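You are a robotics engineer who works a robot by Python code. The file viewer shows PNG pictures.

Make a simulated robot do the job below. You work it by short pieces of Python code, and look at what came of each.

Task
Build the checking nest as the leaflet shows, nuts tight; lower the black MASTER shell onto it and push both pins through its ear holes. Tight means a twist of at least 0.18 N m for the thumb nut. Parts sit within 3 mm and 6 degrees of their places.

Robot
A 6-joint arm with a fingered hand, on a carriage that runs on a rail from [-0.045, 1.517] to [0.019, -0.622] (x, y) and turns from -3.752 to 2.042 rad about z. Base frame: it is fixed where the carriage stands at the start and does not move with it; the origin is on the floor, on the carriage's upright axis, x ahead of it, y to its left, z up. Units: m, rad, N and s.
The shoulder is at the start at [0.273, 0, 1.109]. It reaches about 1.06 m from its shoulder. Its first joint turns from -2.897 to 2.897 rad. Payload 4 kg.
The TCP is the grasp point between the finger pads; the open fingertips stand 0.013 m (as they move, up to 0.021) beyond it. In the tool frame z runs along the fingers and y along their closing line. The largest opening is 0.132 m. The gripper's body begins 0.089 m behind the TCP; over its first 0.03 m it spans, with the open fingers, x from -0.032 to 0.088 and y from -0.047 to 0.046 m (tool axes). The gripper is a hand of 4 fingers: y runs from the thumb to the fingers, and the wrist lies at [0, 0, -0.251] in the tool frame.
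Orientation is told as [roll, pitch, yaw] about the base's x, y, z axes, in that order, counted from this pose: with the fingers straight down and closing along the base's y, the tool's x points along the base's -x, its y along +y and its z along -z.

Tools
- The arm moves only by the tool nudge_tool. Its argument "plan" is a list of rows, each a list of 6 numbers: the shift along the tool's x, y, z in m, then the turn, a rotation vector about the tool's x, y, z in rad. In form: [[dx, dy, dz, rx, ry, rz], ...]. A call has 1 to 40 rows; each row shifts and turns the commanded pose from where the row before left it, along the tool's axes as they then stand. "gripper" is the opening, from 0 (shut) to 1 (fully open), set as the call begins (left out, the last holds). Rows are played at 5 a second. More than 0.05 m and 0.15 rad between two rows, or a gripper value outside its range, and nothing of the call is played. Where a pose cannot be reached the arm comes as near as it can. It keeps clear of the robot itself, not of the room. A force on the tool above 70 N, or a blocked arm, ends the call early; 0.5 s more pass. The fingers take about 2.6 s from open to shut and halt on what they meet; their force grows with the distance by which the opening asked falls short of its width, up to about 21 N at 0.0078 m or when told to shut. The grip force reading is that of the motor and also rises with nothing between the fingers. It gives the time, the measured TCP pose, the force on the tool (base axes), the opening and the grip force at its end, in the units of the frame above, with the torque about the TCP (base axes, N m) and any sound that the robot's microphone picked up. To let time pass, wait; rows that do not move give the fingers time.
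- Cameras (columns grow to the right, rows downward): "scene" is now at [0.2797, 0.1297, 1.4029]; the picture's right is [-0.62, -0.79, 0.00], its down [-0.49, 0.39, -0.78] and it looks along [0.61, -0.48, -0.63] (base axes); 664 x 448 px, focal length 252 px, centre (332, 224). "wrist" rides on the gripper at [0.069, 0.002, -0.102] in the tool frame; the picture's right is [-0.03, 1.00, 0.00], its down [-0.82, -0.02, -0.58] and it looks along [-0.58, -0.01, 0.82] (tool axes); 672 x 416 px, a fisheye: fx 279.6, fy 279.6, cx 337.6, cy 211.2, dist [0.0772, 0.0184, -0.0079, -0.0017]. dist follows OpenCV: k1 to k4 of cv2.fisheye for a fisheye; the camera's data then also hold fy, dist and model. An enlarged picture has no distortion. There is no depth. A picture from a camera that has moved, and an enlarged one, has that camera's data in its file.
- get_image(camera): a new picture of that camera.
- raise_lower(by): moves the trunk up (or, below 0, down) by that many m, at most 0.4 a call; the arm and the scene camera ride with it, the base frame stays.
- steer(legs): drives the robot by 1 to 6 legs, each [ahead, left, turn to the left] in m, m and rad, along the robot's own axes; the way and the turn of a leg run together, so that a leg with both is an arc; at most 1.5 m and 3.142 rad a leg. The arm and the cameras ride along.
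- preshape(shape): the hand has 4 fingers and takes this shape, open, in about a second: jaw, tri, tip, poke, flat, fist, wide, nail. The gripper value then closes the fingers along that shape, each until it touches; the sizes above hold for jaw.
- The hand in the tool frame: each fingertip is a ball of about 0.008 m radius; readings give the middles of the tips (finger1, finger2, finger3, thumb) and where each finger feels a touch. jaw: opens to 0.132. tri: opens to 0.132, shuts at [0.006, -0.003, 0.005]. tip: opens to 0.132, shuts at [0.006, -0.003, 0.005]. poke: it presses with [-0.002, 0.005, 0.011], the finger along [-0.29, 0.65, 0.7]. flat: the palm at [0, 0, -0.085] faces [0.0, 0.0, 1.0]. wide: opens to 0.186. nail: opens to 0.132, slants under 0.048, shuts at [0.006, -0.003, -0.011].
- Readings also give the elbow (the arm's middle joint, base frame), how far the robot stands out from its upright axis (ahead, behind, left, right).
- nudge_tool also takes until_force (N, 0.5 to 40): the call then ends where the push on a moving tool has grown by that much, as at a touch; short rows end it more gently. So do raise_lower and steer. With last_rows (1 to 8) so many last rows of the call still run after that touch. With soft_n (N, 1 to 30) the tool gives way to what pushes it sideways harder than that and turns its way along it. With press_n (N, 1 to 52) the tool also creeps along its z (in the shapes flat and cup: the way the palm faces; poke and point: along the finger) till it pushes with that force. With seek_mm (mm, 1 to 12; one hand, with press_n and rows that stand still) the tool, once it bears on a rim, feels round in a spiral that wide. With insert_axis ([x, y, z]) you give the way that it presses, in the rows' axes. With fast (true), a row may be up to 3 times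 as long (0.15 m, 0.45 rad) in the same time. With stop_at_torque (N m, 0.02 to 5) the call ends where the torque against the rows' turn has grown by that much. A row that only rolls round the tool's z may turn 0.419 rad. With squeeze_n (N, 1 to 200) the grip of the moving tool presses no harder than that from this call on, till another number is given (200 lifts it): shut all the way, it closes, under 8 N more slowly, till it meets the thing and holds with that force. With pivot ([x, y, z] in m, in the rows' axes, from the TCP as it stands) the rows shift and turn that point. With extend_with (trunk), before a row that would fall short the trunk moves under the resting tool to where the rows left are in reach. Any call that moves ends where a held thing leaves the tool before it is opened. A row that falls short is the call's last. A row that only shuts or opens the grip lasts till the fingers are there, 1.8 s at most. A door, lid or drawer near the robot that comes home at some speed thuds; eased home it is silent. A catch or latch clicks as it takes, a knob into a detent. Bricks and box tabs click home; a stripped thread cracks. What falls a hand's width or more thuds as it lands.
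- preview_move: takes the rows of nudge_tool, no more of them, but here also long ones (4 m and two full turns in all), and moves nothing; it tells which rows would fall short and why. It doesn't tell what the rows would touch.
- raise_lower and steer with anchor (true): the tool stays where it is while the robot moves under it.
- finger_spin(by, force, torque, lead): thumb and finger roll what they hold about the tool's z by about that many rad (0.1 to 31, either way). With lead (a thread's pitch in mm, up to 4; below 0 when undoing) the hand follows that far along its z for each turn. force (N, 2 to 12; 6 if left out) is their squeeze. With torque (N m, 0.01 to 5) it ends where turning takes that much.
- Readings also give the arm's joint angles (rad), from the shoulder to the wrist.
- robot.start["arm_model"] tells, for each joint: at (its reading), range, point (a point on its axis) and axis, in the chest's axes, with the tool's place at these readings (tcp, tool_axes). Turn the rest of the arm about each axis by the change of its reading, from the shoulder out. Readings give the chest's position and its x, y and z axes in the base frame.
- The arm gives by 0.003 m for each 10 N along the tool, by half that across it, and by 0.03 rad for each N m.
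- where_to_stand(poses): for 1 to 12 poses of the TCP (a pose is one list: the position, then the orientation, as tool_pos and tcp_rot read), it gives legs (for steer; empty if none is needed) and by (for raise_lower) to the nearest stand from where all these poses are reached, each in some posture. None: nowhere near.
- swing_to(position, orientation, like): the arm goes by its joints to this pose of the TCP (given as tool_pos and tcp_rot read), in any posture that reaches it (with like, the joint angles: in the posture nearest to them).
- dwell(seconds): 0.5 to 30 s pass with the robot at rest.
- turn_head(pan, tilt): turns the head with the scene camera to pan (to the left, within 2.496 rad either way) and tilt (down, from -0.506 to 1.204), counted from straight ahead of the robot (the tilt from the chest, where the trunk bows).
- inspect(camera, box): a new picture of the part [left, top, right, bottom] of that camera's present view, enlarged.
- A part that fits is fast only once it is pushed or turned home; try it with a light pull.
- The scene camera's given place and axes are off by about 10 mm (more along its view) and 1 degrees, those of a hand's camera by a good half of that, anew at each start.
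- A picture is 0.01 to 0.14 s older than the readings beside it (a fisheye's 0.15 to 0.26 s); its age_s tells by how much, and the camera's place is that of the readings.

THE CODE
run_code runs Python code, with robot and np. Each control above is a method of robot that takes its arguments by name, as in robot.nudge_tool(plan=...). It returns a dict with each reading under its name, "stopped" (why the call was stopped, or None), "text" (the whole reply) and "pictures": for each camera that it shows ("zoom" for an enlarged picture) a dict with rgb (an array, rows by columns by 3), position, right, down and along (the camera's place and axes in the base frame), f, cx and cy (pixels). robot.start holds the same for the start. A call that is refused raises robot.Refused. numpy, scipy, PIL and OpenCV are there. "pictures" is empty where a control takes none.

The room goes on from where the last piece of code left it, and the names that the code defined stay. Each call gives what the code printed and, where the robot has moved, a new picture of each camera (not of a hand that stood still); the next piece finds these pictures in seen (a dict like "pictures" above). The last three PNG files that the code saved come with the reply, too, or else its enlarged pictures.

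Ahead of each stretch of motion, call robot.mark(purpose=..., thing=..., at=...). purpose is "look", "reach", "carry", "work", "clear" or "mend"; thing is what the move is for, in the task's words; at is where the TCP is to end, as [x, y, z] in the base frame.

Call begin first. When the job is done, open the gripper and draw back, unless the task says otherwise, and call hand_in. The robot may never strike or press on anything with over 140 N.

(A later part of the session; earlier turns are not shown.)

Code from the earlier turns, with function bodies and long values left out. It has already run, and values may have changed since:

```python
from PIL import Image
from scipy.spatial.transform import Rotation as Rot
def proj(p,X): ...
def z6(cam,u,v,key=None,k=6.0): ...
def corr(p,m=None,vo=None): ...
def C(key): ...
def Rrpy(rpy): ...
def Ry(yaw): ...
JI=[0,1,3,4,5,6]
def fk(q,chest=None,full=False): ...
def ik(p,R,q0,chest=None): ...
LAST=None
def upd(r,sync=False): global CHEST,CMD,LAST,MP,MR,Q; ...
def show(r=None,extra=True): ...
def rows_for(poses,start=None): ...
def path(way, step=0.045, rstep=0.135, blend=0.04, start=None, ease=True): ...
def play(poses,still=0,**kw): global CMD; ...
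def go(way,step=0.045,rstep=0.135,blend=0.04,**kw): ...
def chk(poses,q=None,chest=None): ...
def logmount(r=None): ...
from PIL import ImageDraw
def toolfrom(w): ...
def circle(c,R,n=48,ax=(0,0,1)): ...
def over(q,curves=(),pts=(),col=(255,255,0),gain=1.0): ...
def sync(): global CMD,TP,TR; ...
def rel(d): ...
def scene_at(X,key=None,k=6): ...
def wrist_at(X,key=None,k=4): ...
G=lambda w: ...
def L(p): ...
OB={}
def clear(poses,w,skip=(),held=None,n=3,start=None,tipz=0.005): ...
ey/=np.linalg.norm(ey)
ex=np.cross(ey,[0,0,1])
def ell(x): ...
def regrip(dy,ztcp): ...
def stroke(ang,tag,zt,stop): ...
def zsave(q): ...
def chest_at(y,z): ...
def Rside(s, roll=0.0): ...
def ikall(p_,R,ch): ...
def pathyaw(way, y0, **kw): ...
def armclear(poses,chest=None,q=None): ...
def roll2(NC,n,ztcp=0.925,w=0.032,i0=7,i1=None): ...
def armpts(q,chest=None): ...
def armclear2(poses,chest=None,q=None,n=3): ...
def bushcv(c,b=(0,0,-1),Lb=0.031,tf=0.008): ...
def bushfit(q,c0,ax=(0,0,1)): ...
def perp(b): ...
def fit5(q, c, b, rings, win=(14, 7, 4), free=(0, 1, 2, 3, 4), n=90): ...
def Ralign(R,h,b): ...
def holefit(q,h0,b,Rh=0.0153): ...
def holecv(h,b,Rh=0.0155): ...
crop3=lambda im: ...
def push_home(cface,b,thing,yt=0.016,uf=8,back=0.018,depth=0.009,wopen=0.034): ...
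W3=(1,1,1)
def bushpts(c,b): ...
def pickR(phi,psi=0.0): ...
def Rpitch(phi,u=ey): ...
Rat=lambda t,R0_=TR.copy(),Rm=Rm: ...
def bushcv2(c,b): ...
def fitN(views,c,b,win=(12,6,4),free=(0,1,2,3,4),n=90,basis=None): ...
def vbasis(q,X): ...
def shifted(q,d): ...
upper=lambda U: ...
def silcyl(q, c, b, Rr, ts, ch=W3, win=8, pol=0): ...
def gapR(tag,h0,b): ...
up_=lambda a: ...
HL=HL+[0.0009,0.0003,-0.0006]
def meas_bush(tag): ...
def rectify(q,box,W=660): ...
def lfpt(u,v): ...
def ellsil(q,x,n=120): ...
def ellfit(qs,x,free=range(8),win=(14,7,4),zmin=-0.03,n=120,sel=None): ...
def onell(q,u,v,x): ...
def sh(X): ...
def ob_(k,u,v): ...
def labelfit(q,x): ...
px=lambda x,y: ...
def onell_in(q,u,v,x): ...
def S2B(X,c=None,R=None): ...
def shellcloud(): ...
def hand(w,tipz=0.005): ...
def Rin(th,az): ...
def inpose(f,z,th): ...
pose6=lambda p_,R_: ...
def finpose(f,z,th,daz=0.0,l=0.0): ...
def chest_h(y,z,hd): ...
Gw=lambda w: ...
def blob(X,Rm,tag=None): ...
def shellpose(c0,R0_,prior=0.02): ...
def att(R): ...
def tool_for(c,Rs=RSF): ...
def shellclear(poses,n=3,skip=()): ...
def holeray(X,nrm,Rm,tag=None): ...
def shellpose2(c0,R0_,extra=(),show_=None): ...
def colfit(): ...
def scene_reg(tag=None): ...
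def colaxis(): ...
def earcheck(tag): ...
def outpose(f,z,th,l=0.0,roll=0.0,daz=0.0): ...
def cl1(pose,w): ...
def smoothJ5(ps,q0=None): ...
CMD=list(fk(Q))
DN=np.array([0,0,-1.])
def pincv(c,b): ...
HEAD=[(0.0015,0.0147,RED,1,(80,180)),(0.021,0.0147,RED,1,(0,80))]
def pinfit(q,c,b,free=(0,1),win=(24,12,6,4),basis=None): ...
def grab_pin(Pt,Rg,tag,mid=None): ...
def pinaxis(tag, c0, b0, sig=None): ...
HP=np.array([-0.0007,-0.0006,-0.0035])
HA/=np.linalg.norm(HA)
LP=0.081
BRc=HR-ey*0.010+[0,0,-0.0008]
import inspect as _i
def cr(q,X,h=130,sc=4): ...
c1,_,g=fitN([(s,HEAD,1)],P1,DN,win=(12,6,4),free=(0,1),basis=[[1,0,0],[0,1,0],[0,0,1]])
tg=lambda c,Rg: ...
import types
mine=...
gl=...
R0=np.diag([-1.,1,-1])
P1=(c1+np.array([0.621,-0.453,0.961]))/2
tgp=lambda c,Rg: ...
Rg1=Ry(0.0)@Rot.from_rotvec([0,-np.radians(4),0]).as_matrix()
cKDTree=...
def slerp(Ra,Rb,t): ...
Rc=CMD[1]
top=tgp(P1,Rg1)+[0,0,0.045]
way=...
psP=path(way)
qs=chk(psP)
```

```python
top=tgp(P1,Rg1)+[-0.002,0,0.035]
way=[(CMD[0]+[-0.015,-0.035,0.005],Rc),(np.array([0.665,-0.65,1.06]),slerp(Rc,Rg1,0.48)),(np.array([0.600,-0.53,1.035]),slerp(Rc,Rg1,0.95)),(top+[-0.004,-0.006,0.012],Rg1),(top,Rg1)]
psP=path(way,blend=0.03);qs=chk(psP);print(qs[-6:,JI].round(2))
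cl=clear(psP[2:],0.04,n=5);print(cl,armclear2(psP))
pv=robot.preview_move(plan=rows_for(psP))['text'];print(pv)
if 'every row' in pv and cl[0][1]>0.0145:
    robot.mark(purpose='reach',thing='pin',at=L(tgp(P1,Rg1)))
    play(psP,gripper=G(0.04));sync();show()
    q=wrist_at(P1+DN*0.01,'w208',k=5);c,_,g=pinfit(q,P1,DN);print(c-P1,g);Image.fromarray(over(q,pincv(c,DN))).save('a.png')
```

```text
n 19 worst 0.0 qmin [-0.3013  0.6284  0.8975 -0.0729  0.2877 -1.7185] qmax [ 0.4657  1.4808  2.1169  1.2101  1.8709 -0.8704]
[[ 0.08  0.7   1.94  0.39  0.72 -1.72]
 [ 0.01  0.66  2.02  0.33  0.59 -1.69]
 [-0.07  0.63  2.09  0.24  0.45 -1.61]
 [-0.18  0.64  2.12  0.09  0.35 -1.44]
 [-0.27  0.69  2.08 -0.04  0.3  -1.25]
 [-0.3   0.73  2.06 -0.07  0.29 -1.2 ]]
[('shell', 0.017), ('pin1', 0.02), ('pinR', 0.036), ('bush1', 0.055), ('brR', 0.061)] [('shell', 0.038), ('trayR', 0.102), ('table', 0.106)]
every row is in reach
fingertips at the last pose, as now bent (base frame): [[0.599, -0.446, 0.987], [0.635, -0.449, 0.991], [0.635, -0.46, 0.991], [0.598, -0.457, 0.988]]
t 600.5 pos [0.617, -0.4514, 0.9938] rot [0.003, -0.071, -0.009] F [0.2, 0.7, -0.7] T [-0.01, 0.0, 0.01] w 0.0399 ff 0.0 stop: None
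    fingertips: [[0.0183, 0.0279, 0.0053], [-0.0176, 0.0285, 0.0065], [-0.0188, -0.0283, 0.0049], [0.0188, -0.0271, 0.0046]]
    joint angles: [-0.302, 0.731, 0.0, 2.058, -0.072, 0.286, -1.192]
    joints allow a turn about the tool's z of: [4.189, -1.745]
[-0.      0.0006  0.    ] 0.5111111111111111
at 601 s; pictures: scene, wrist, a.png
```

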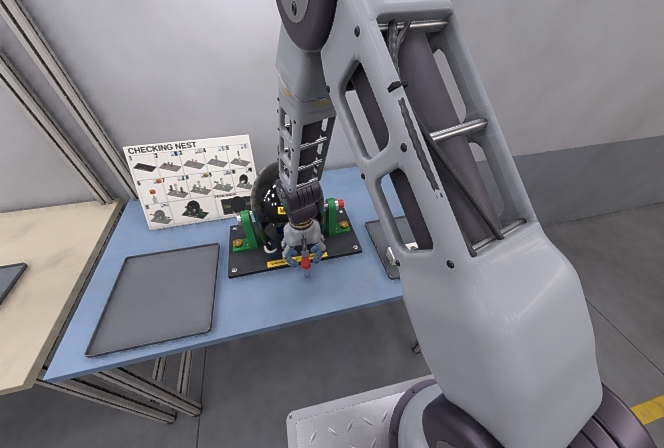

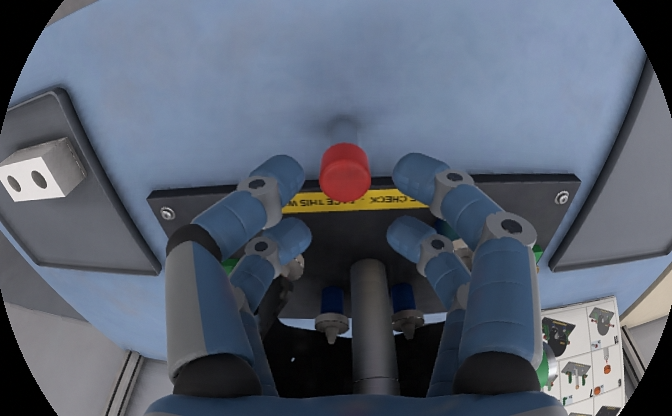

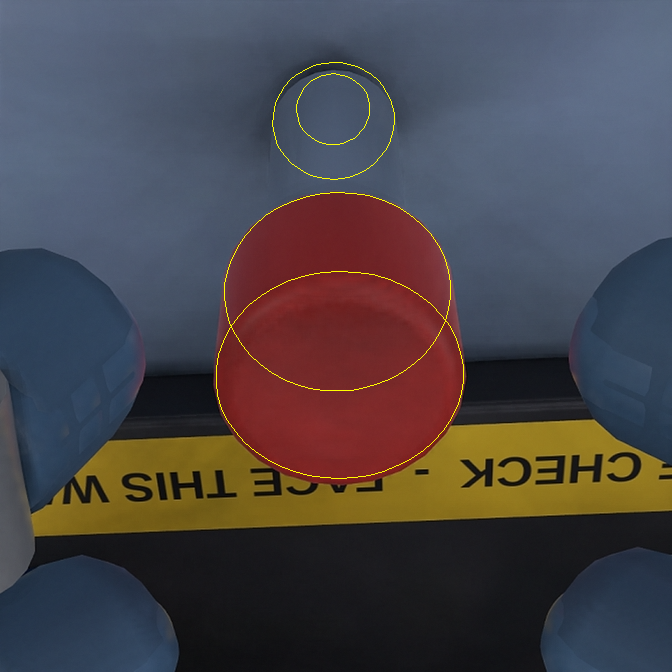

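```python
P1c=c+np.array([0.0004,0,0.0003])
go([(tgp(P1c,Rg1),Rg1)],step=0.015);sync();show()
q=wrist_at(P1c+DN*0.01,'w209',k=5);c,_,g=pinfit(q,P1c,DN);e=tgp(c,Rg1)-TP;print('off before closing',e,g)
s=scene_at(P1c+DN*0.02,'s209',k=8)
a=Image.fromarray(over(q,pincv(c,DN)));b=Image.fromarray(s['rgb'])
im=Image.new('RGB',(a.width+b.width,max(a.height,b.height)));im.paste(a,(0,0));im.paste(b,(a.width,0));im.save('a.png')
```

```text
t 601.8 pos [0.6196, -0.4526, 0.9602] rot [0.002, -0.068, 0.0] F [0.1, 0.1, -0.5] T [-0.01, 0.04, -0.02] w 0.0399 ff 0.1 stop: None
    fingertips: [[0.0183, 0.0279, 0.0053], [-0.0176, 0.0285, 0.0065], [-0.0188, -0.0283, 0.0049], [0.0188, -0.0271, 0.0046]]
    joint angles: [-0.298, 0.812, 0.0, 2.035, -0.086, 0.23, -1.19]
    joints allow a turn about the tool's z of: [4.189, -1.745]
off before closing [-0.0022  0.0001  0.0004] 0.651685393258427
at 602 s; pictures: scene, wrist, a.png
```

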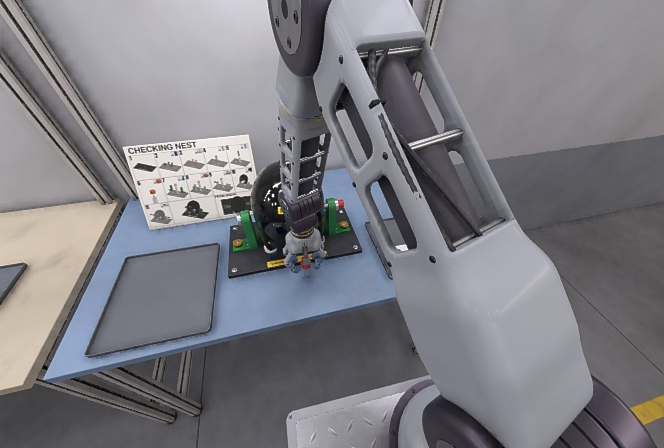

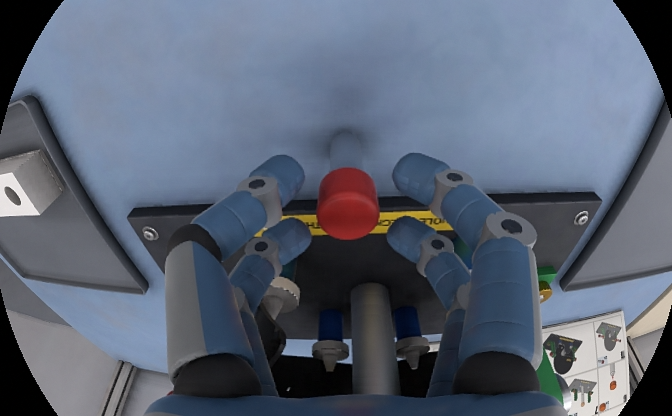

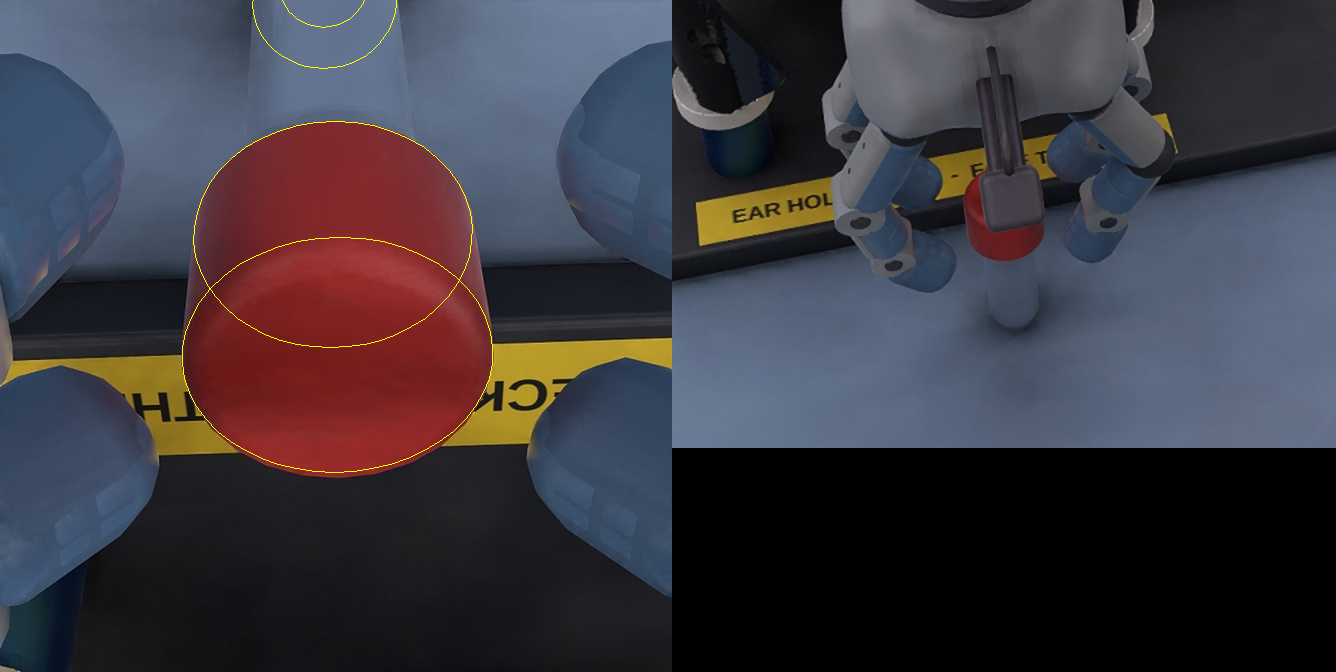

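```python
c3,_,g3=fitN([(q,HEAD,1)],c,DN,win=(6,4),free=(0,1,2),basis=[[1,0,0],[0,1,0],[0,0,1]]);print('3dof in tool',TR.T@(c3-TP),g3,' 2dof',TR.T@(c-TP))
play([rel(np.array([-0.002,0.0001,0.0002]))],still=7,gripper=0,squeeze_n=17);sync();show()
q2=wrist_at(c+DN*0.02,'w210',k=4.5);s=scene_at(c+DN*0.03,'s210',k=8)
a=Image.fromarray(over(q2,pincv(c,DN)));b=Image.fromarray(s['rgb'])
im=Image.new('RGB',(a.width+b.width,max(a.height,b.height)));im.paste(a,(0,0));im.paste(b,(a.width,0));im.save('a.png')
```

```text
3dof in tool [ 0.0024  0.0001 -0.0049] 0.7738095238095238  2dof [ 0.0016  0.0001 -0.0033]
t 603.9 pos [0.6167, -0.4532, 0.9584] rot [0.0, -0.07, 0.001] F [0.9, 0.3, 0.0] T [0.04, 0.01, 0.0] w 0.0016 ff 15.1 stop: None
    mean force: [0.15, 0.09, 0.16]
    fingertips: [[0.0186, 0.0075, 0.0043], [-0.0173, 0.0063, 0.0032], [-0.0169, -0.0074, 0.0046], [0.0196, -0.0038, 0.0028]]
    touch: [[0.0162, 0.0046, 0.0058], [-0.015, 0.0029, 0.0043], [-0.0142, -0.0045, 0.0039], -]
    joint angles: [-0.298, 0.808, 0.0, 2.042, -0.087, 0.225, -1.189]
    joints allow a turn about the tool's z of: [4.189, -1.745]
at 604 s; pictures: scene, wrist, a.png
```

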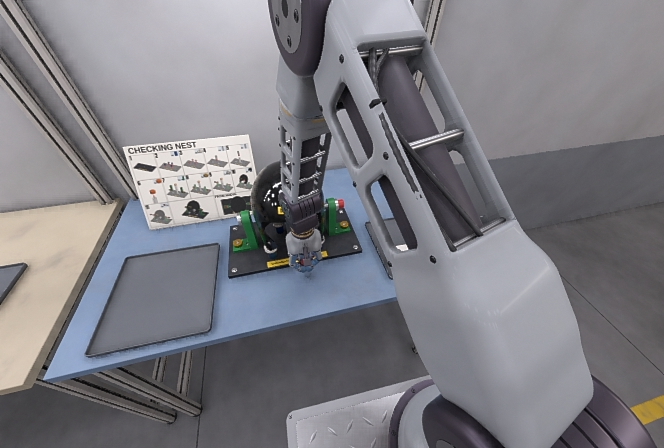

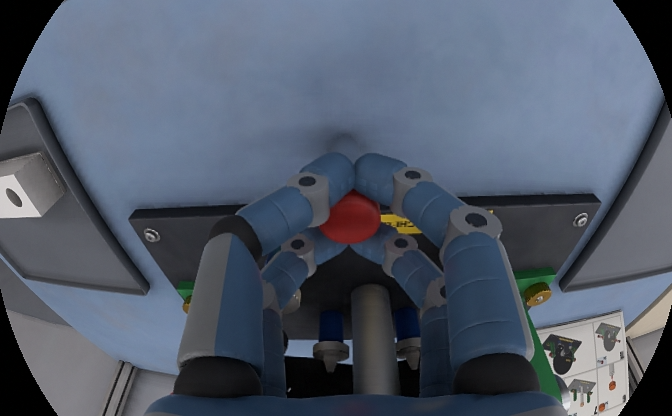

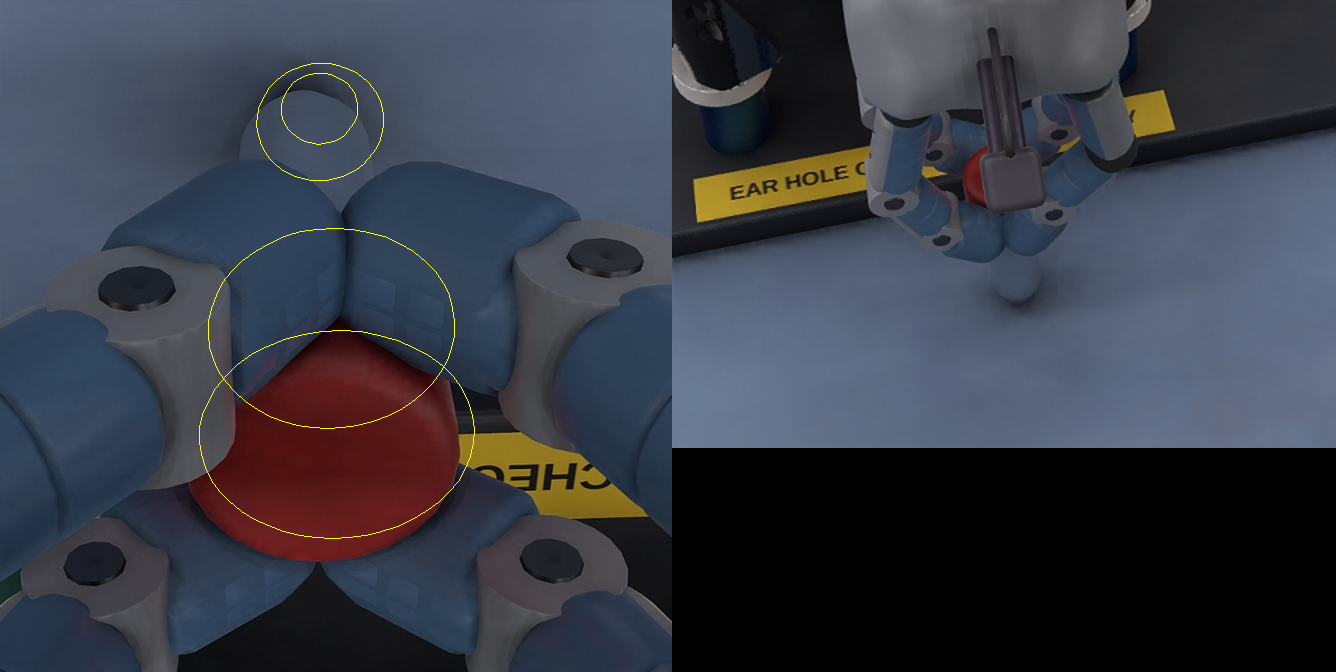

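```python
BLc=HL+ey*0.010-np.array([0,0,0.0008]);RL=Rside(-1)
sc0=np.array(robot.get_image(camera='scene')['pictures']['scene']['position']);print(sc0,CHEST[0],fk(Q,full=True)[2])
for yc in (-0.50,-0.45,-0.40,-0.35,-0.30,-0.25,-0.2,-0.1,0.0,0.1):
    ch=(CHEST[0]+np.array([-0.03*(yc-CHEST[0][1]),yc-CHEST[0][1],0]),CHEST[1]);cam_=sc0+ch[0]-CHEST[0];o=[]
    for d in (0.105,0.0165):
        q_,e_=ik(BLc+ey*d,RL,[-0.47,1.43,0,1.03,-1.15,1.76,-2.19],ch)
        pts=np.array(fk(q_,ch,full=True)[2]);seg=[pts[1],pts[3],pts[5]]
        X=np.vstack([a_+(b_-a_)*np.linspace(0,1,30)[:,None] for a_,b_ in zip(seg[:-1],seg[1:])]);Ls=cam_+(BLc-cam_)*np.linspace(0,1,80)[:,None]
        o.append((q_[JI].round(2).tolist(),round(e_,4),'los',round(float(np.linalg.norm(X[:,None]-Ls[None],axis=2).min()),3),armclear2([(BLc+ey*d,RL)],ch,q_,1)))
    print(yc,o)
```

```text
[ 0.1606 -0.4232  1.5771] [ 0.1411 -0.5957  1.2939] [array([ 0.1411, -0.5957,  1.1314]), array([ 0.1411, -0.5957,  1.2939]), array([ 0.229 , -0.5687,  1.3818]), array([ 0.4606, -0.4975,  1.5579]), array([ 0.5303, -0.4761,  1.4542]), array([ 0.6005, -0.4545,  1.2093]), array([ 0.6054, -0.4544,  1.1394])]
-0.5 [([-0.77, 1.72, 0.32, -1.21, 2.01, -2.56], 0.0867, 'los', 0.127, [('table', 0.119)]), ([-0.68, 1.71, 0.38, -1.23, 2.01, -2.52], 0.044, 'los', 0.099, [('table', 0.101)])]
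-0.45 [([-0.72, 1.71, 0.36, -1.22, 2.01, -2.54], 0.062, 'los', 0.125, [('table', 0.109)]), ([-0.62, 1.71, 0.41, -1.24, 2.01, -2.51], 0.0217, 'los', 0.097, [('table', 0.091)])]
-0.4 [([-0.66, 1.71, 0.39, -1.23, 2.01, -2.52], 0.0387, 'los', 0.122, [('table', 0.099)]), ([-0.56, 1.71, 0.43, -1.26, 2.01, -2.49], 0.0008, 'los', 0.096, [('trayL', 0.08)])]
-0.35 [([-0.61, 1.71, 0.42, -1.24, 2.01, -2.5], 0.0168, 'los', 0.121, [('trayL', 0.086)]), ([-0.5, 1.59, 0.72, -1.24, 1.91, -2.34], 0.0, 'los', 0.066, [('table', 0.08)])]
-0.3 [([-0.55, 1.68, 0.51, -1.25, 1.98, -2.45], 0.0, 'los', 0.113, [('trayL', 0.076)]), ([-0.44, 1.52, 0.89, -1.26, 1.84, -2.26], 0.0, 'los', 0.052, [('table', 0.08)])]
-0.25 [([-0.49, 1.57, 0.77, -1.24, 1.89, -2.32], 0.0, 'los', 0.09, [('trayL', 0.076)]), ([-0.37, 1.48, 1.01, -1.3, 1.78, -2.2], 0.0, 'los', 0.043, [('table', 0.08)])]
-0.2 [([-0.42, 1.51, 0.92, -1.27, 1.82, -2.25], 0.0, 'los', 0.078, [('trayL', 0.076)]), ([-0.3, 1.44, 1.09, -1.35, 1.72, -2.16], 0.0, 'los', 0.037, [('table', 0.081)])]
-0.1 [([-0.28, 1.44, 1.11, -1.36, 1.71, -2.15], 0.0, 'los', 0.065, [('trayL', 0.077)]), ([-0.15, 1.41, 1.19, -1.46, 1.63, -2.11], 0.0, 'los', 0.03, [('table', 0.081)])]
0.0 [([-0.14, 1.41, 1.2, -1.48, 1.63, -2.11], 0.0, 'los', 0.058, [('trayL', 0.078)]), ([0.0, 1.4, 1.21, -1.6, 1.56, -2.1], 0.0, 'los', 0.027, [('table', 0.081)])]
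0.1 [([0.02, 1.4, 1.21, -1.61, 1.55, -2.1], 0.0, 'los', 0.056, [('trayL', 0.078)]), ([0.15, 1.42, 1.16, -1.73, 1.47, -2.13], 0.0, 'los', 0.028, [('table', 0.081)])]
at 604 s; pictures: none, as the robot has not moved
```

```python
Rv=Ry(0.0)
way=[(CMD[0]+[-0.004,0,0.025],CMD[1]),(np.array([0.590,-0.455,1.035]),slerp(CMD[1],Rv,0.7))]
ps=path(way,step=0.025,blend=0.02);qs=chk(ps);print(qs[:,JI].round(2),clear(ps,0.005,skip=('pin1',)))
robot.mark(purpose='carry',thing='pin',at=L(BLc+ey*0.10))
play(ps);sync();show()
Hc=TP+TR@HP;Hb=TR@(np.array(HA)/np.linalg.norm(HA))
q=wrist_at(Hc+Hb*0.03,'w212',k=4.5);s=scene_at(Hc+Hb*0.04,'s212',k=8)
a=Image.fromarray(over(q,pincv(Hc,Hb)));b=Image.fromarray(over(s,pincv(Hc,Hb)))
im=Image.new('RGB',(a.width+b.width,max(a.height,b.height)));im.paste(a,(0,0));im.paste(b,(a.width,0));im.save('a.png')
```

```text
n 5 worst 0.0 qmin [-0.307   0.621   2.0526 -0.0878  0.2427 -1.2484] qmax [-0.2995  0.7807  2.112  -0.017   0.3887 -1.1887]
[[-0.3   0.78  2.05 -0.09  0.24 -1.19]
 [-0.3   0.73  2.07 -0.07  0.28 -1.21]
 [-0.3   0.69  2.09 -0.05  0.32 -1.23]
 [-0.31  0.64  2.11 -0.02  0.37 -1.24]
 [-0.31  0.62  2.11 -0.02  0.39 -1.25]] [('shell', 0.02), ('pegFR_pad', 0.066), ('plate', 0.068)]
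t 605.4 pos [0.5887, -0.4535, 1.0342] rot [0.0, -0.023, 0.007] F [-1.2, 0.4, -0.8] T [0.0, 0.0, 0.02] w 0.001 ff 17.5 stop: None
    fingertips: [[0.0186, 0.0075, 0.0043], [-0.0179, 0.0049, 0.0026], [-0.0169, -0.0074, 0.0046], [0.0202, -0.0043, 0.003]]
    touch: [[0.016, 0.0036, 0.0065], [-0.0152, 0.0019, 0.0028], [-0.015, -0.004, 0.0035], -]
    joint angles: [-0.307, 0.623, 0.0, 2.119, -0.012, 0.377, -1.258]
    joints allow a turn about the tool's z of: [4.189, -1.745]
at 605 s; pictures: scene, wrist, a.png
```

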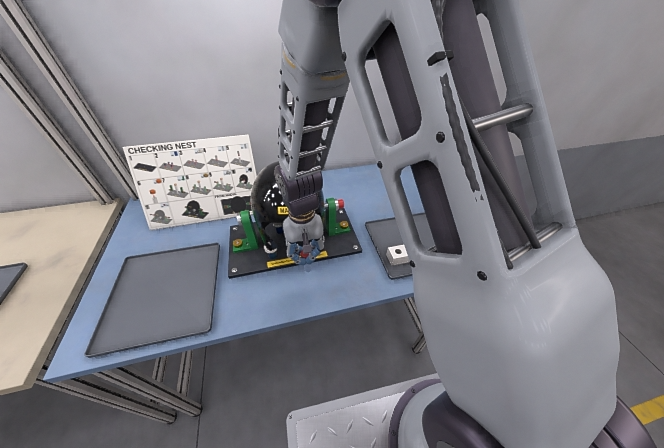

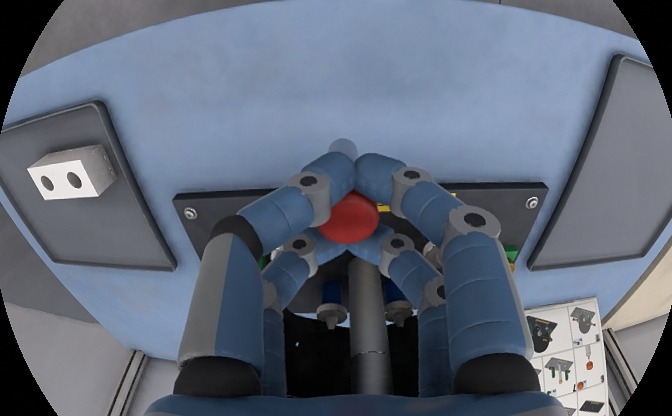

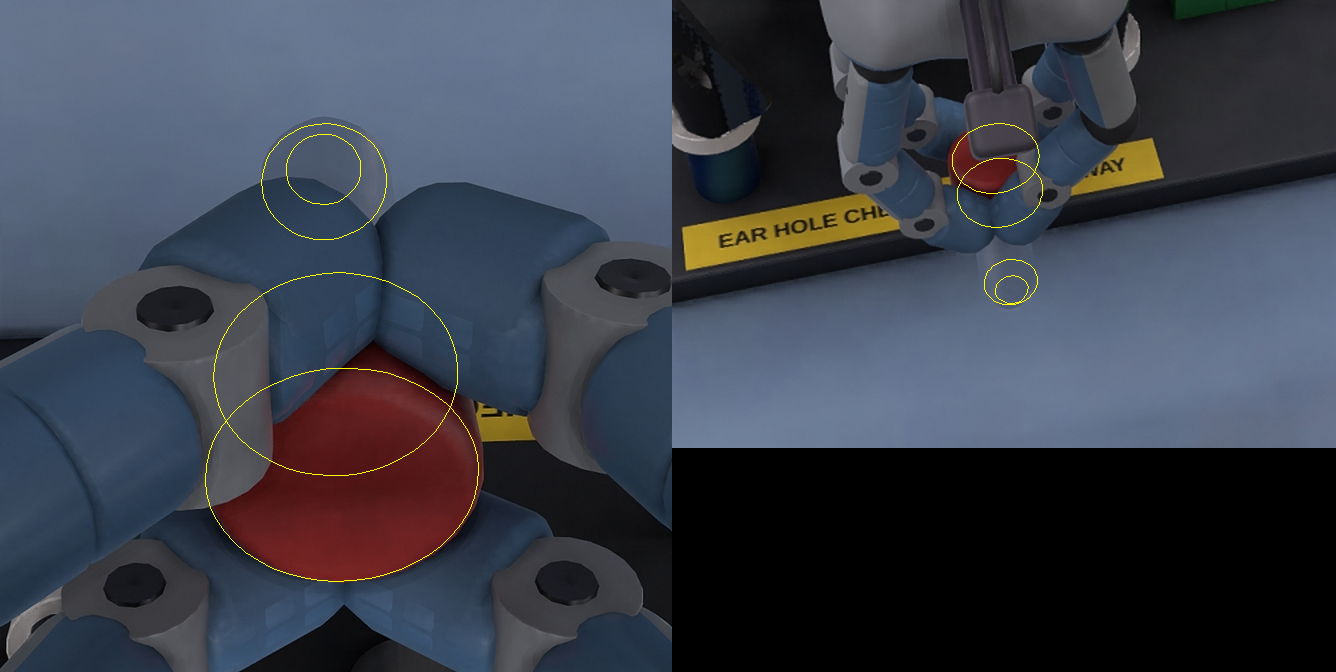

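```python
dy=0.326
print(clear([(CMD[0]+np.array([-0.03,1,0])*dy*t,CMD[1]) for t in np.linspace(0,1,12)],0.005,skip=('pin1',)),CHEST[1].round(3))
robot.mark(purpose='carry',thing='pin',at=L(BLc+ey*0.10))
r=robot.steer(legs=[[-0.03*dy,dy,0]]);upd(r,True);sync();show();print(CHEST[0])
```

```text
[('shell', 0.044), ('pegFL_cone', 0.112), ('pegFL_pad', 0.113)] [[ 1. -0. -0.]
 [ 0.  1. -0.]
 [ 0. -0.  1.]]
t 607.7 pos [0.5805, -0.1264, 1.0349] rot [0.002, -0.024, 0.002] F [0.0, 0.5, 0.1] T [0.01, -0.02, 0.01] w 0.001 ff 16.9 stop: None
    fingertips: [[0.0186, 0.0075, 0.0043], [-0.0179, 0.0049, 0.0026], [-0.0169, -0.0074, 0.0046], [0.0202, -0.0043, 0.003]]
    touch: [[0.0156, 0.0042, 0.0052], [-0.0156, 0.0025, 0.0028], [-0.0148, -0.0038, 0.0042], -]
    joint angles: [-0.307, 0.623, 0.0, 2.117, -0.014, 0.377, -1.258]
[ 0.1306 -0.2655  1.2951]
at 608 s; pictures: scene, wrist
```

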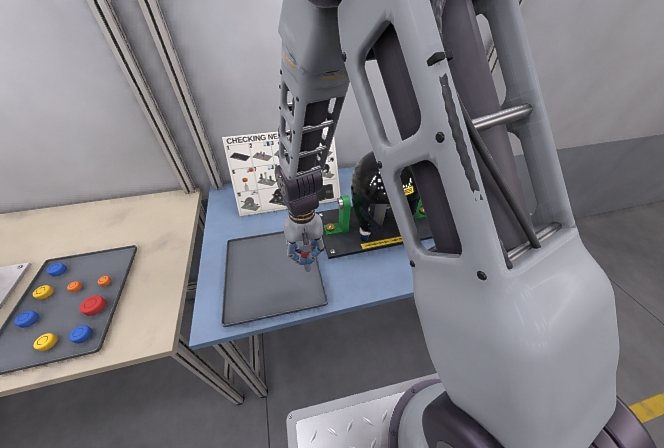

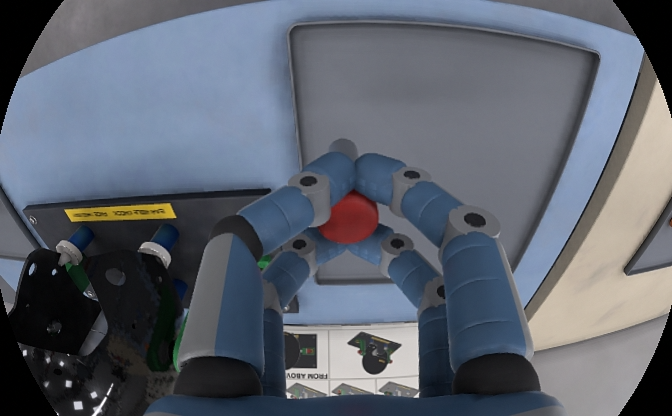

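```python
s=scene_at(BLc,'s214',k=10);Image.fromarray(over(s,holecv(HL,-ey)[:2]+[circle(BLc,0.02,ax=ey),circle(BLc,0.0103,ax=ey)])).resize((1328,896),Image.LANCZOS).save('a.png')
HPl=np.array([-0.0007,-0.0002,-0.0035]);HAl=np.array([0.025,-0.02,1.]);HAl/=np.linalg.norm(HAl)
def pin_tool(d,HPx=None,HAx=None,B=None):
    HPx=HPl if HPx is None else HPx;HAx=HAl if HAx is None else HAx;B=BLc if B is None else B
    v=np.cross(RL@HAx,-ey);Rt=Rot.from_rotvec(v).as_matrix()@RL
    return (B+ey*d-Rt@(HPx+HAx*LP),Rt)
pe=pin_tool(0.018);print(pe)
Rc=CMD[1]
held=np.array([[0,0,z,0.011] for z in np.linspace(0.02,0.07,6)])
way=[(np.array([0.68,-0.125,1.04]),slerp(Rc,pe[1],0.5)),(pe[0]+np.array([-0.012,0.012,0.003]),slerp(Rc,pe[1],0.96)),pe]
psL=path(way,blend=0.03);qs=chk(psL);print(qs[:,JI].round(2));print(clear(psL,0.005,skip=('pin1',),held=held,n=5),armclear2(psL))
print(robot.preview_move(plan=rows_for(psL))['text'])
```

```text
(array([ 0.7767, -0.1727,  1.0222]), array([[ 0.0005, -1.    ,  0.0092],
       [-0.025 , -0.0092, -0.9996],
       [ 0.9997,  0.0002, -0.025 ]]))
n 17 worst 0.0 qmin [-0.4982  0.6463  0.7197 -1.2162  0.4668 -2.3435] qmax [-0.3079  1.5828  2.0557 -0.0728  1.9143 -1.2357]
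[[-0.31  0.65  2.06 -0.07  0.47 -1.24]
 [-0.33  0.7   1.94 -0.15  0.63 -1.24]
 [-0.35  0.75  1.83 -0.2   0.78 -1.26]
 [-0.37  0.81  1.72 -0.25  0.93 -1.3 ]
 [-0.39  0.88  1.6  -0.29  1.07 -1.34]
 [-0.41  0.95  1.49 -0.34  1.2  -1.4 ]
 [-0.42  1.02  1.38 -0.39  1.33 -1.46]
 [-0.44  1.09  1.26 -0.45  1.46 -1.53]
 [-0.45  1.16  1.16 -0.51  1.56 -1.61]
 [-0.47  1.23  1.06 -0.59  1.66 -1.7 ]
 [-0.47  1.3   0.98 -0.67  1.74 -1.79]
 [-0.48  1.37  0.9  -0.76  1.81 -1.89]
 [-0.49  1.43  0.83 -0.85  1.86 -2.  ]
 [-0.49  1.48  0.77 -0.95  1.9  -2.1 ]
 [-0.5   1.53  0.74 -1.06  1.91 -2.21]
 [-0.49  1.57  0.72 -1.16  1.91 -2.3 ]
 [-0.49  1.58  0.72 -1.22  1.9  -2.34]]
[('bush2', 0.02), ('brL', 0.025), ('shell', 0.065), ('trayL', 0.073), ('table', 0.075)] [('trayL', 0.086), ('table', 0.087), ('leaflet', 0.157)]
every row is in reach
fingertips at the last pose, as now bent (base frame): [[0.768, -0.177, 1.039], [0.771, -0.175, 1.003], [0.783, -0.176, 1.003], [0.78, -0.176, 1.041]]
at 608 s; pictures: scene, wrist, a.png
```

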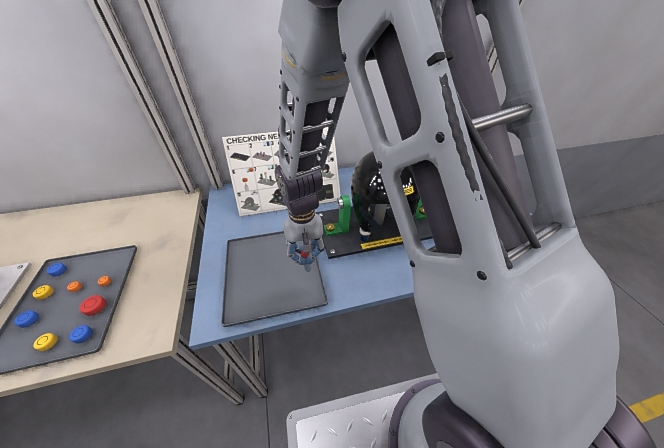

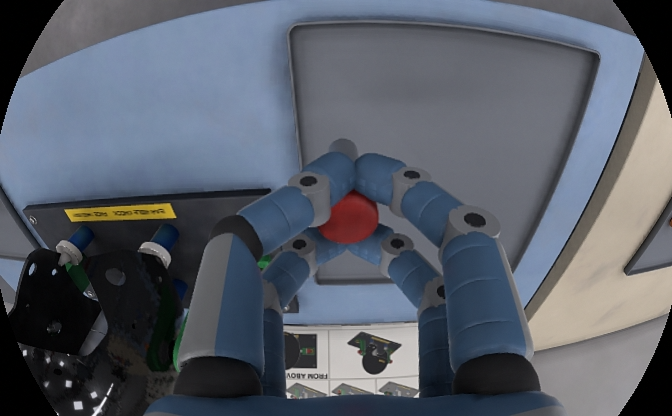

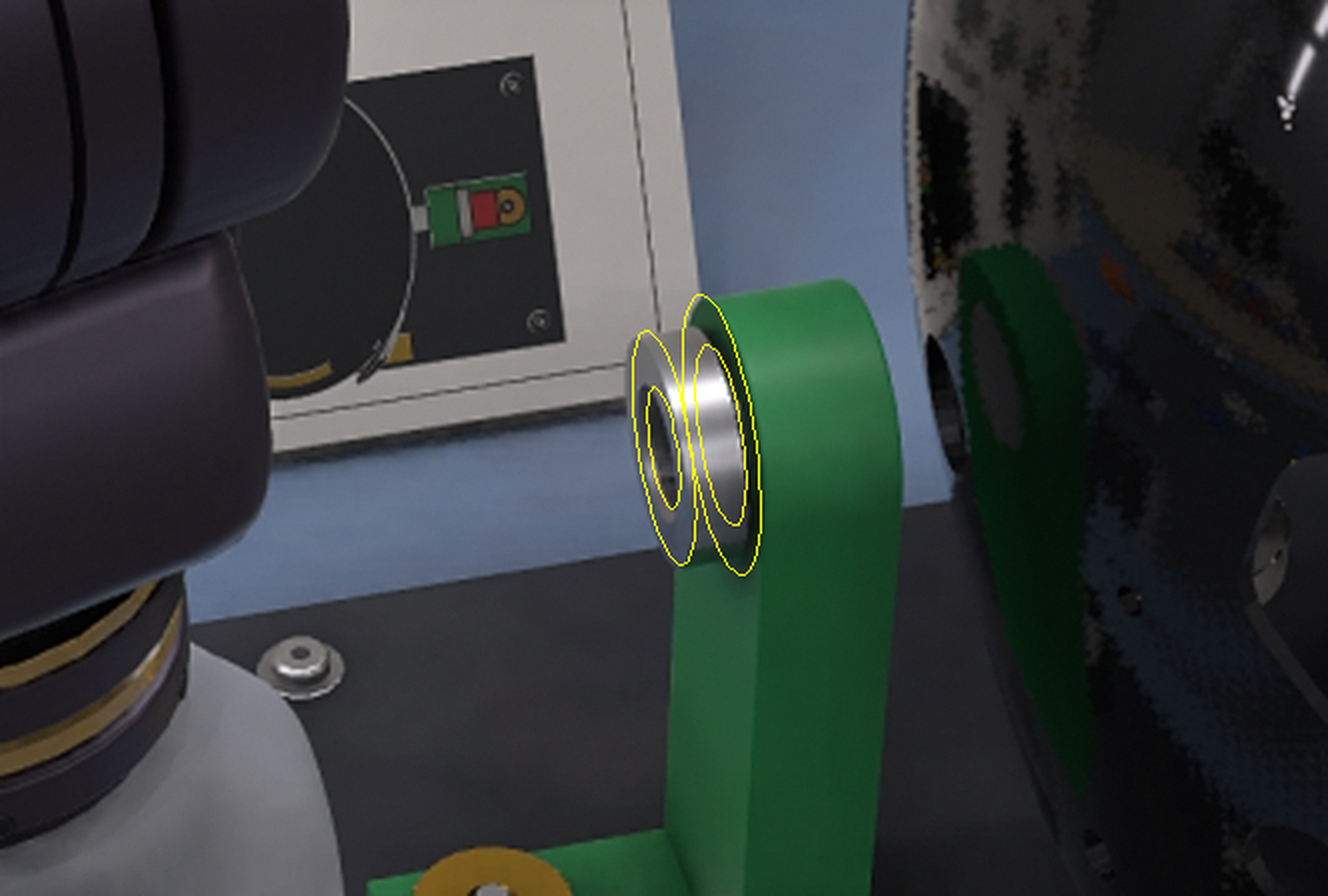

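```python
robot.mark(purpose='carry',thing='pin',at=L(pe[0]))
play(psL);sync();show()
Hc=TP+TR@HPl;Hb=TR@HAl;print('tip-BLc',Hc+Hb*LP-BLc)
q=wrist_at(BLc,'w215',k=6);s=scene_at(BLc+ey*0.03,'s215',k=9)
cv=pincv(Hc,Hb)+[circle(BLc,0.02,ax=ey),circle(BLc,0.0103,ax=ey)]
a=Image.fromarray(over(q,cv));b=Image.fromarray(over(s,cv))
im=Image.new('RGB',(a.width+b.width,max(a.height,b.height*2)));im.paste(a,(0,0));im.paste(b,(a.width,0));im.paste(Image.fromarray(s['rgb']),(a.width,b.height));im.save('a.png')
```

```text
t 612.2 pos [0.776, -0.1732, 1.0222] rot [0.044, 1.541, 1.625] F [-0.4, 0.1, -1.0] T [-0.03, 0.03, 0.01] w 0.0002 ff 16.9 stop: None
    fingertips: [[0.0172, 0.0071, 0.0038], [-0.0187, 0.0035, 0.0029], [-0.0182, -0.0059, 0.0038], [0.0203, -0.0027, 0.0031]]
    touch: [-, -, [-0.0163, -0.0034, 0.0043], -]
    joint angles: [-0.496, 1.578, 0.0, 0.73, -1.213, 1.901, -2.339]
    joints allow a turn about the tool's z of: [5.236, -0.524]
tip-BLc [-0.001   0.0184 -0.0019]
at 612 s; pictures: scene, wrist, a.png
```

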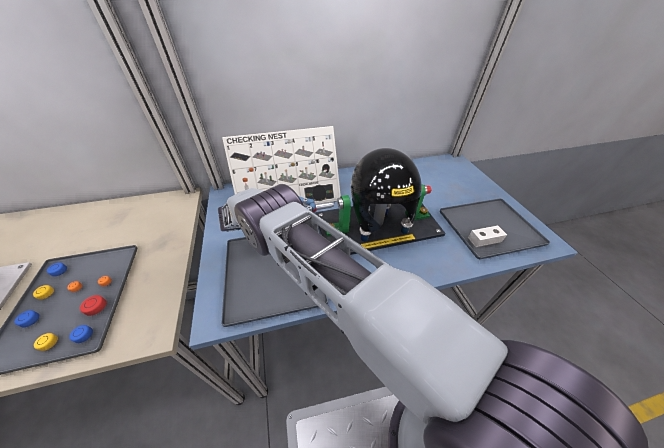

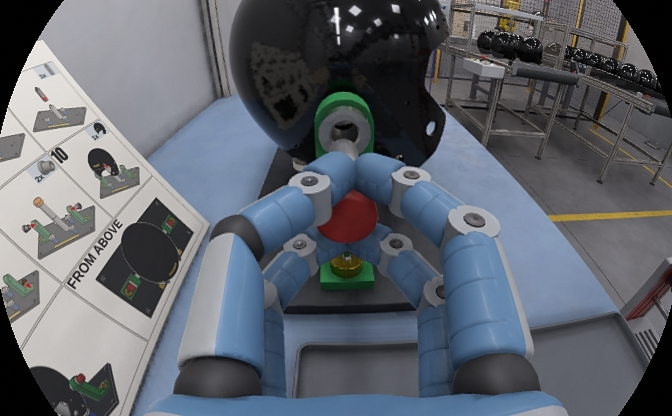

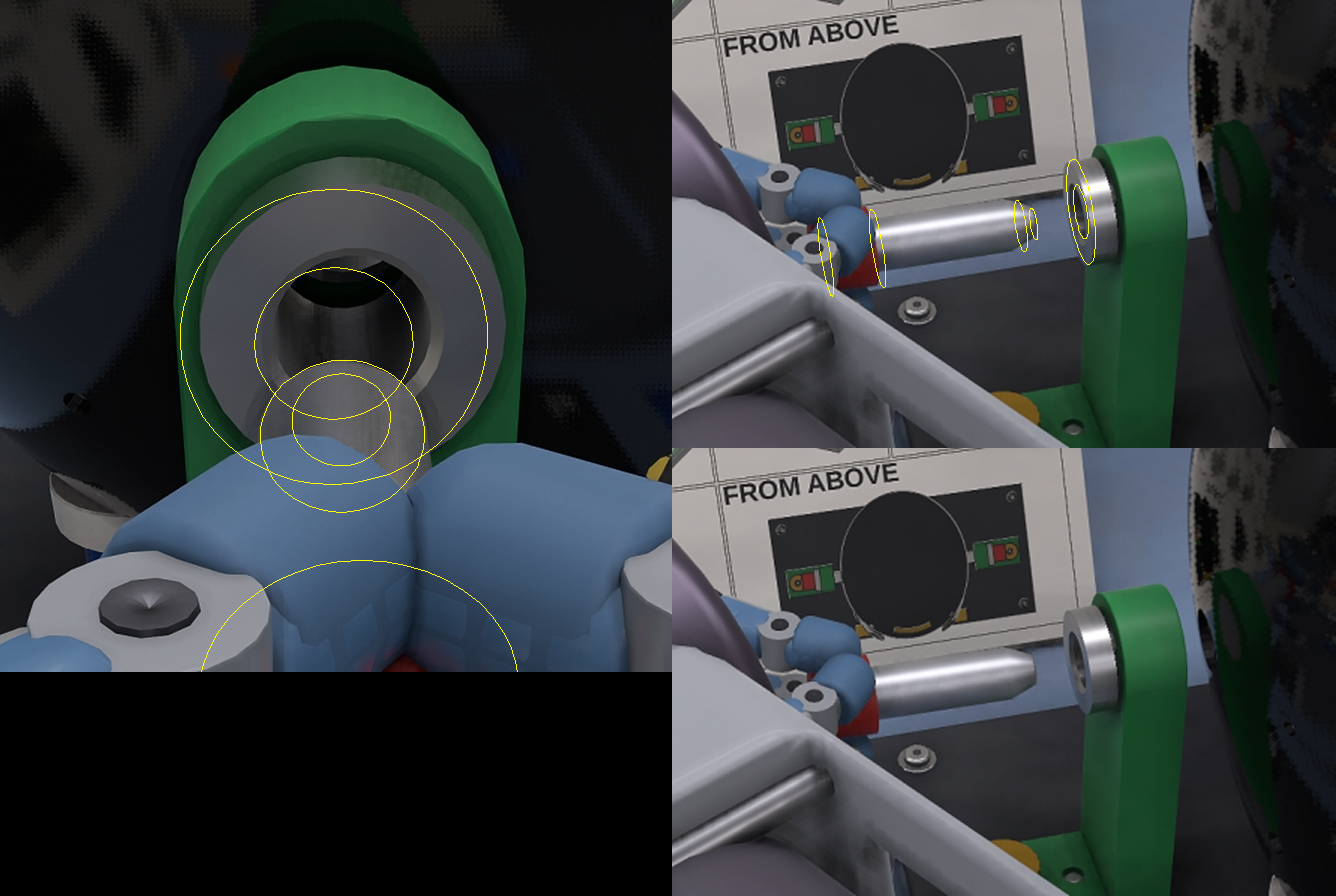

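```python
ringsB=[(0,0.0200,W3,0,None),(0,0.0122,W3,0,None)]
rB=[(0,0.0200,(0.8,-0.8,0.8),0,(50,150))]
cB,_,g=fitN([(q,[(0,0.0200,(1,-0.6,0.6),1,(40,140))],1)],BLc+np.array([-0.0024,0,0.002]),-ey,win=(10,6,4),free=(0,1,2),basis=[ex,[0,0,1.],ey]);print('wrist 3dof',cB-BLc,g)
cB2,_,g=fitN([(q,[(0,0.0200,(1,-0.6,0.6),1,(40,140)),(0,0.0120,W3,0,(0,110))],1)],BLc+np.array([-0.0024,0,0.002]),-ey,win=(8,5,4),free=(0,1),basis=[ex,[0,0,1.],ey]);print('wrist 2dof',cB2-BLc,g)
o,nn=silcyl(s,Hc,Hb,0.0098,[0.028,0.035,0.045,0.055,0.065]);print(o*1000,nn)
o2,nn2=silcyl(s,BLc,-ey,0.02,[0.002,0.004,0.006]);print(o2*1000,nn2)
print('overlay tip-bore across the scene view',(Hc+Hb*LP-BLc)@nn*1000,'axis slope',Hb@nn,'tool axis',Hb,-ey)
a=Image.fromarray(over(q,[circle(cB2,0.02,ax=ey),circle(cB2,0.0120,ax=ey),circle(cB2-ey*0.01,0.02,ax=ey),circle(cB2-ey*0.034,0.0103,ax=ey)]+[circle(Hc+Hb*t,r_,ax=Hb) for t,r_ in((0.072,0.0098),(0.081,0.006))],gain=1.4)).resize((1008,1008),Image.LANCZOS);a.save('a.png')
```

```text
wrist 3dof [-0.0024 -0.0024  0.    ] 0.9791666666666666
wrist 2dof [-0.0025 -0.      0.0007] 0.7920792079207921
[[-0.85    7.7507]
 [-0.825   7.7757]
 [-0.85    7.8007]
 [-1.025   7.9257]
 [-1.05    7.9507]] [0.6683 0.0169 0.7437]
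[[ 1.3    18.6057]
 [ 1.175  18.1807]
 [ 1.2    18.2057]] [0.6671 0.0195 0.7447]
overlay tip-bore across the scene view -1.7961509955394674 axis slope 1.4152128622944619e-18 tool axis [ 0.0299 -0.9995 -0.0042] [ 0.0292 -0.9996 -0.    ]
at 612 s; pictures: a.png
```

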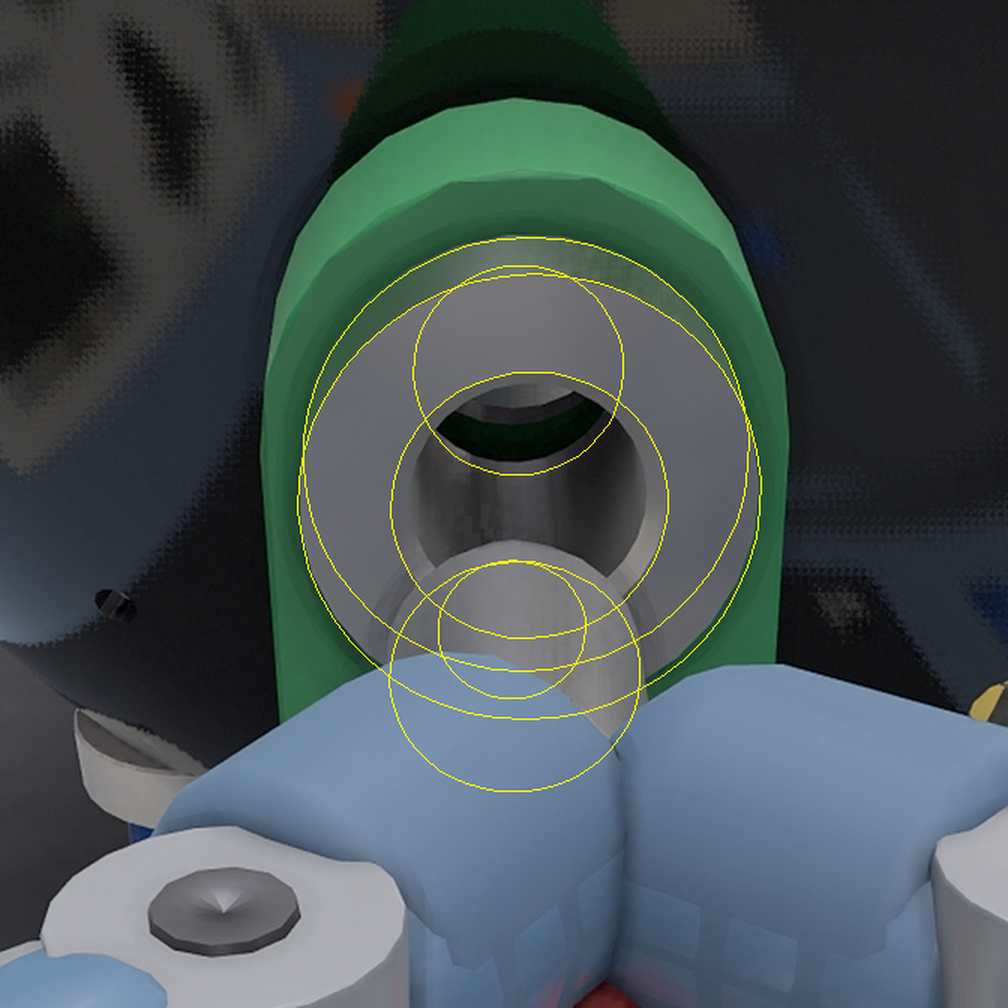

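```python
s=scene_at(BLc+ey*0.02,'s217',k=14)
def lines(c,b,Rr,t0,t1,n_): return [np.array([c+b*t0+n_*Rr*sg,c+b*t1+n_*Rr*sg]) for sg in(1,-1)]
im=Image.fromarray(s['rgb']).resize((1328,896),Image.LANCZOS);dr=ImageDraw.Draw(im)
for cv in lines(Hc,Hb,0.0098,0.025,0.11,nn): dr.line([tuple(2*x) for x in proj(s,cv)],fill=(255,255,0))
for cv in lines(BLc,-ey,0.02,-0.01,0.012,nn)+[np.array([BLc+ey*0.01,BLc-ey*0.01])]: dr.line([tuple(2*x) for x in proj(s,cv)],fill=(255,0,255))
im.save('a.png');print('px/mm',2*np.linalg.norm(proj(s,BLc+nn*0.001)[0]-proj(s,BLc)[0]))
```

```text
px/mm 8.26511184727721
at 612 s; pictures: a.png
```

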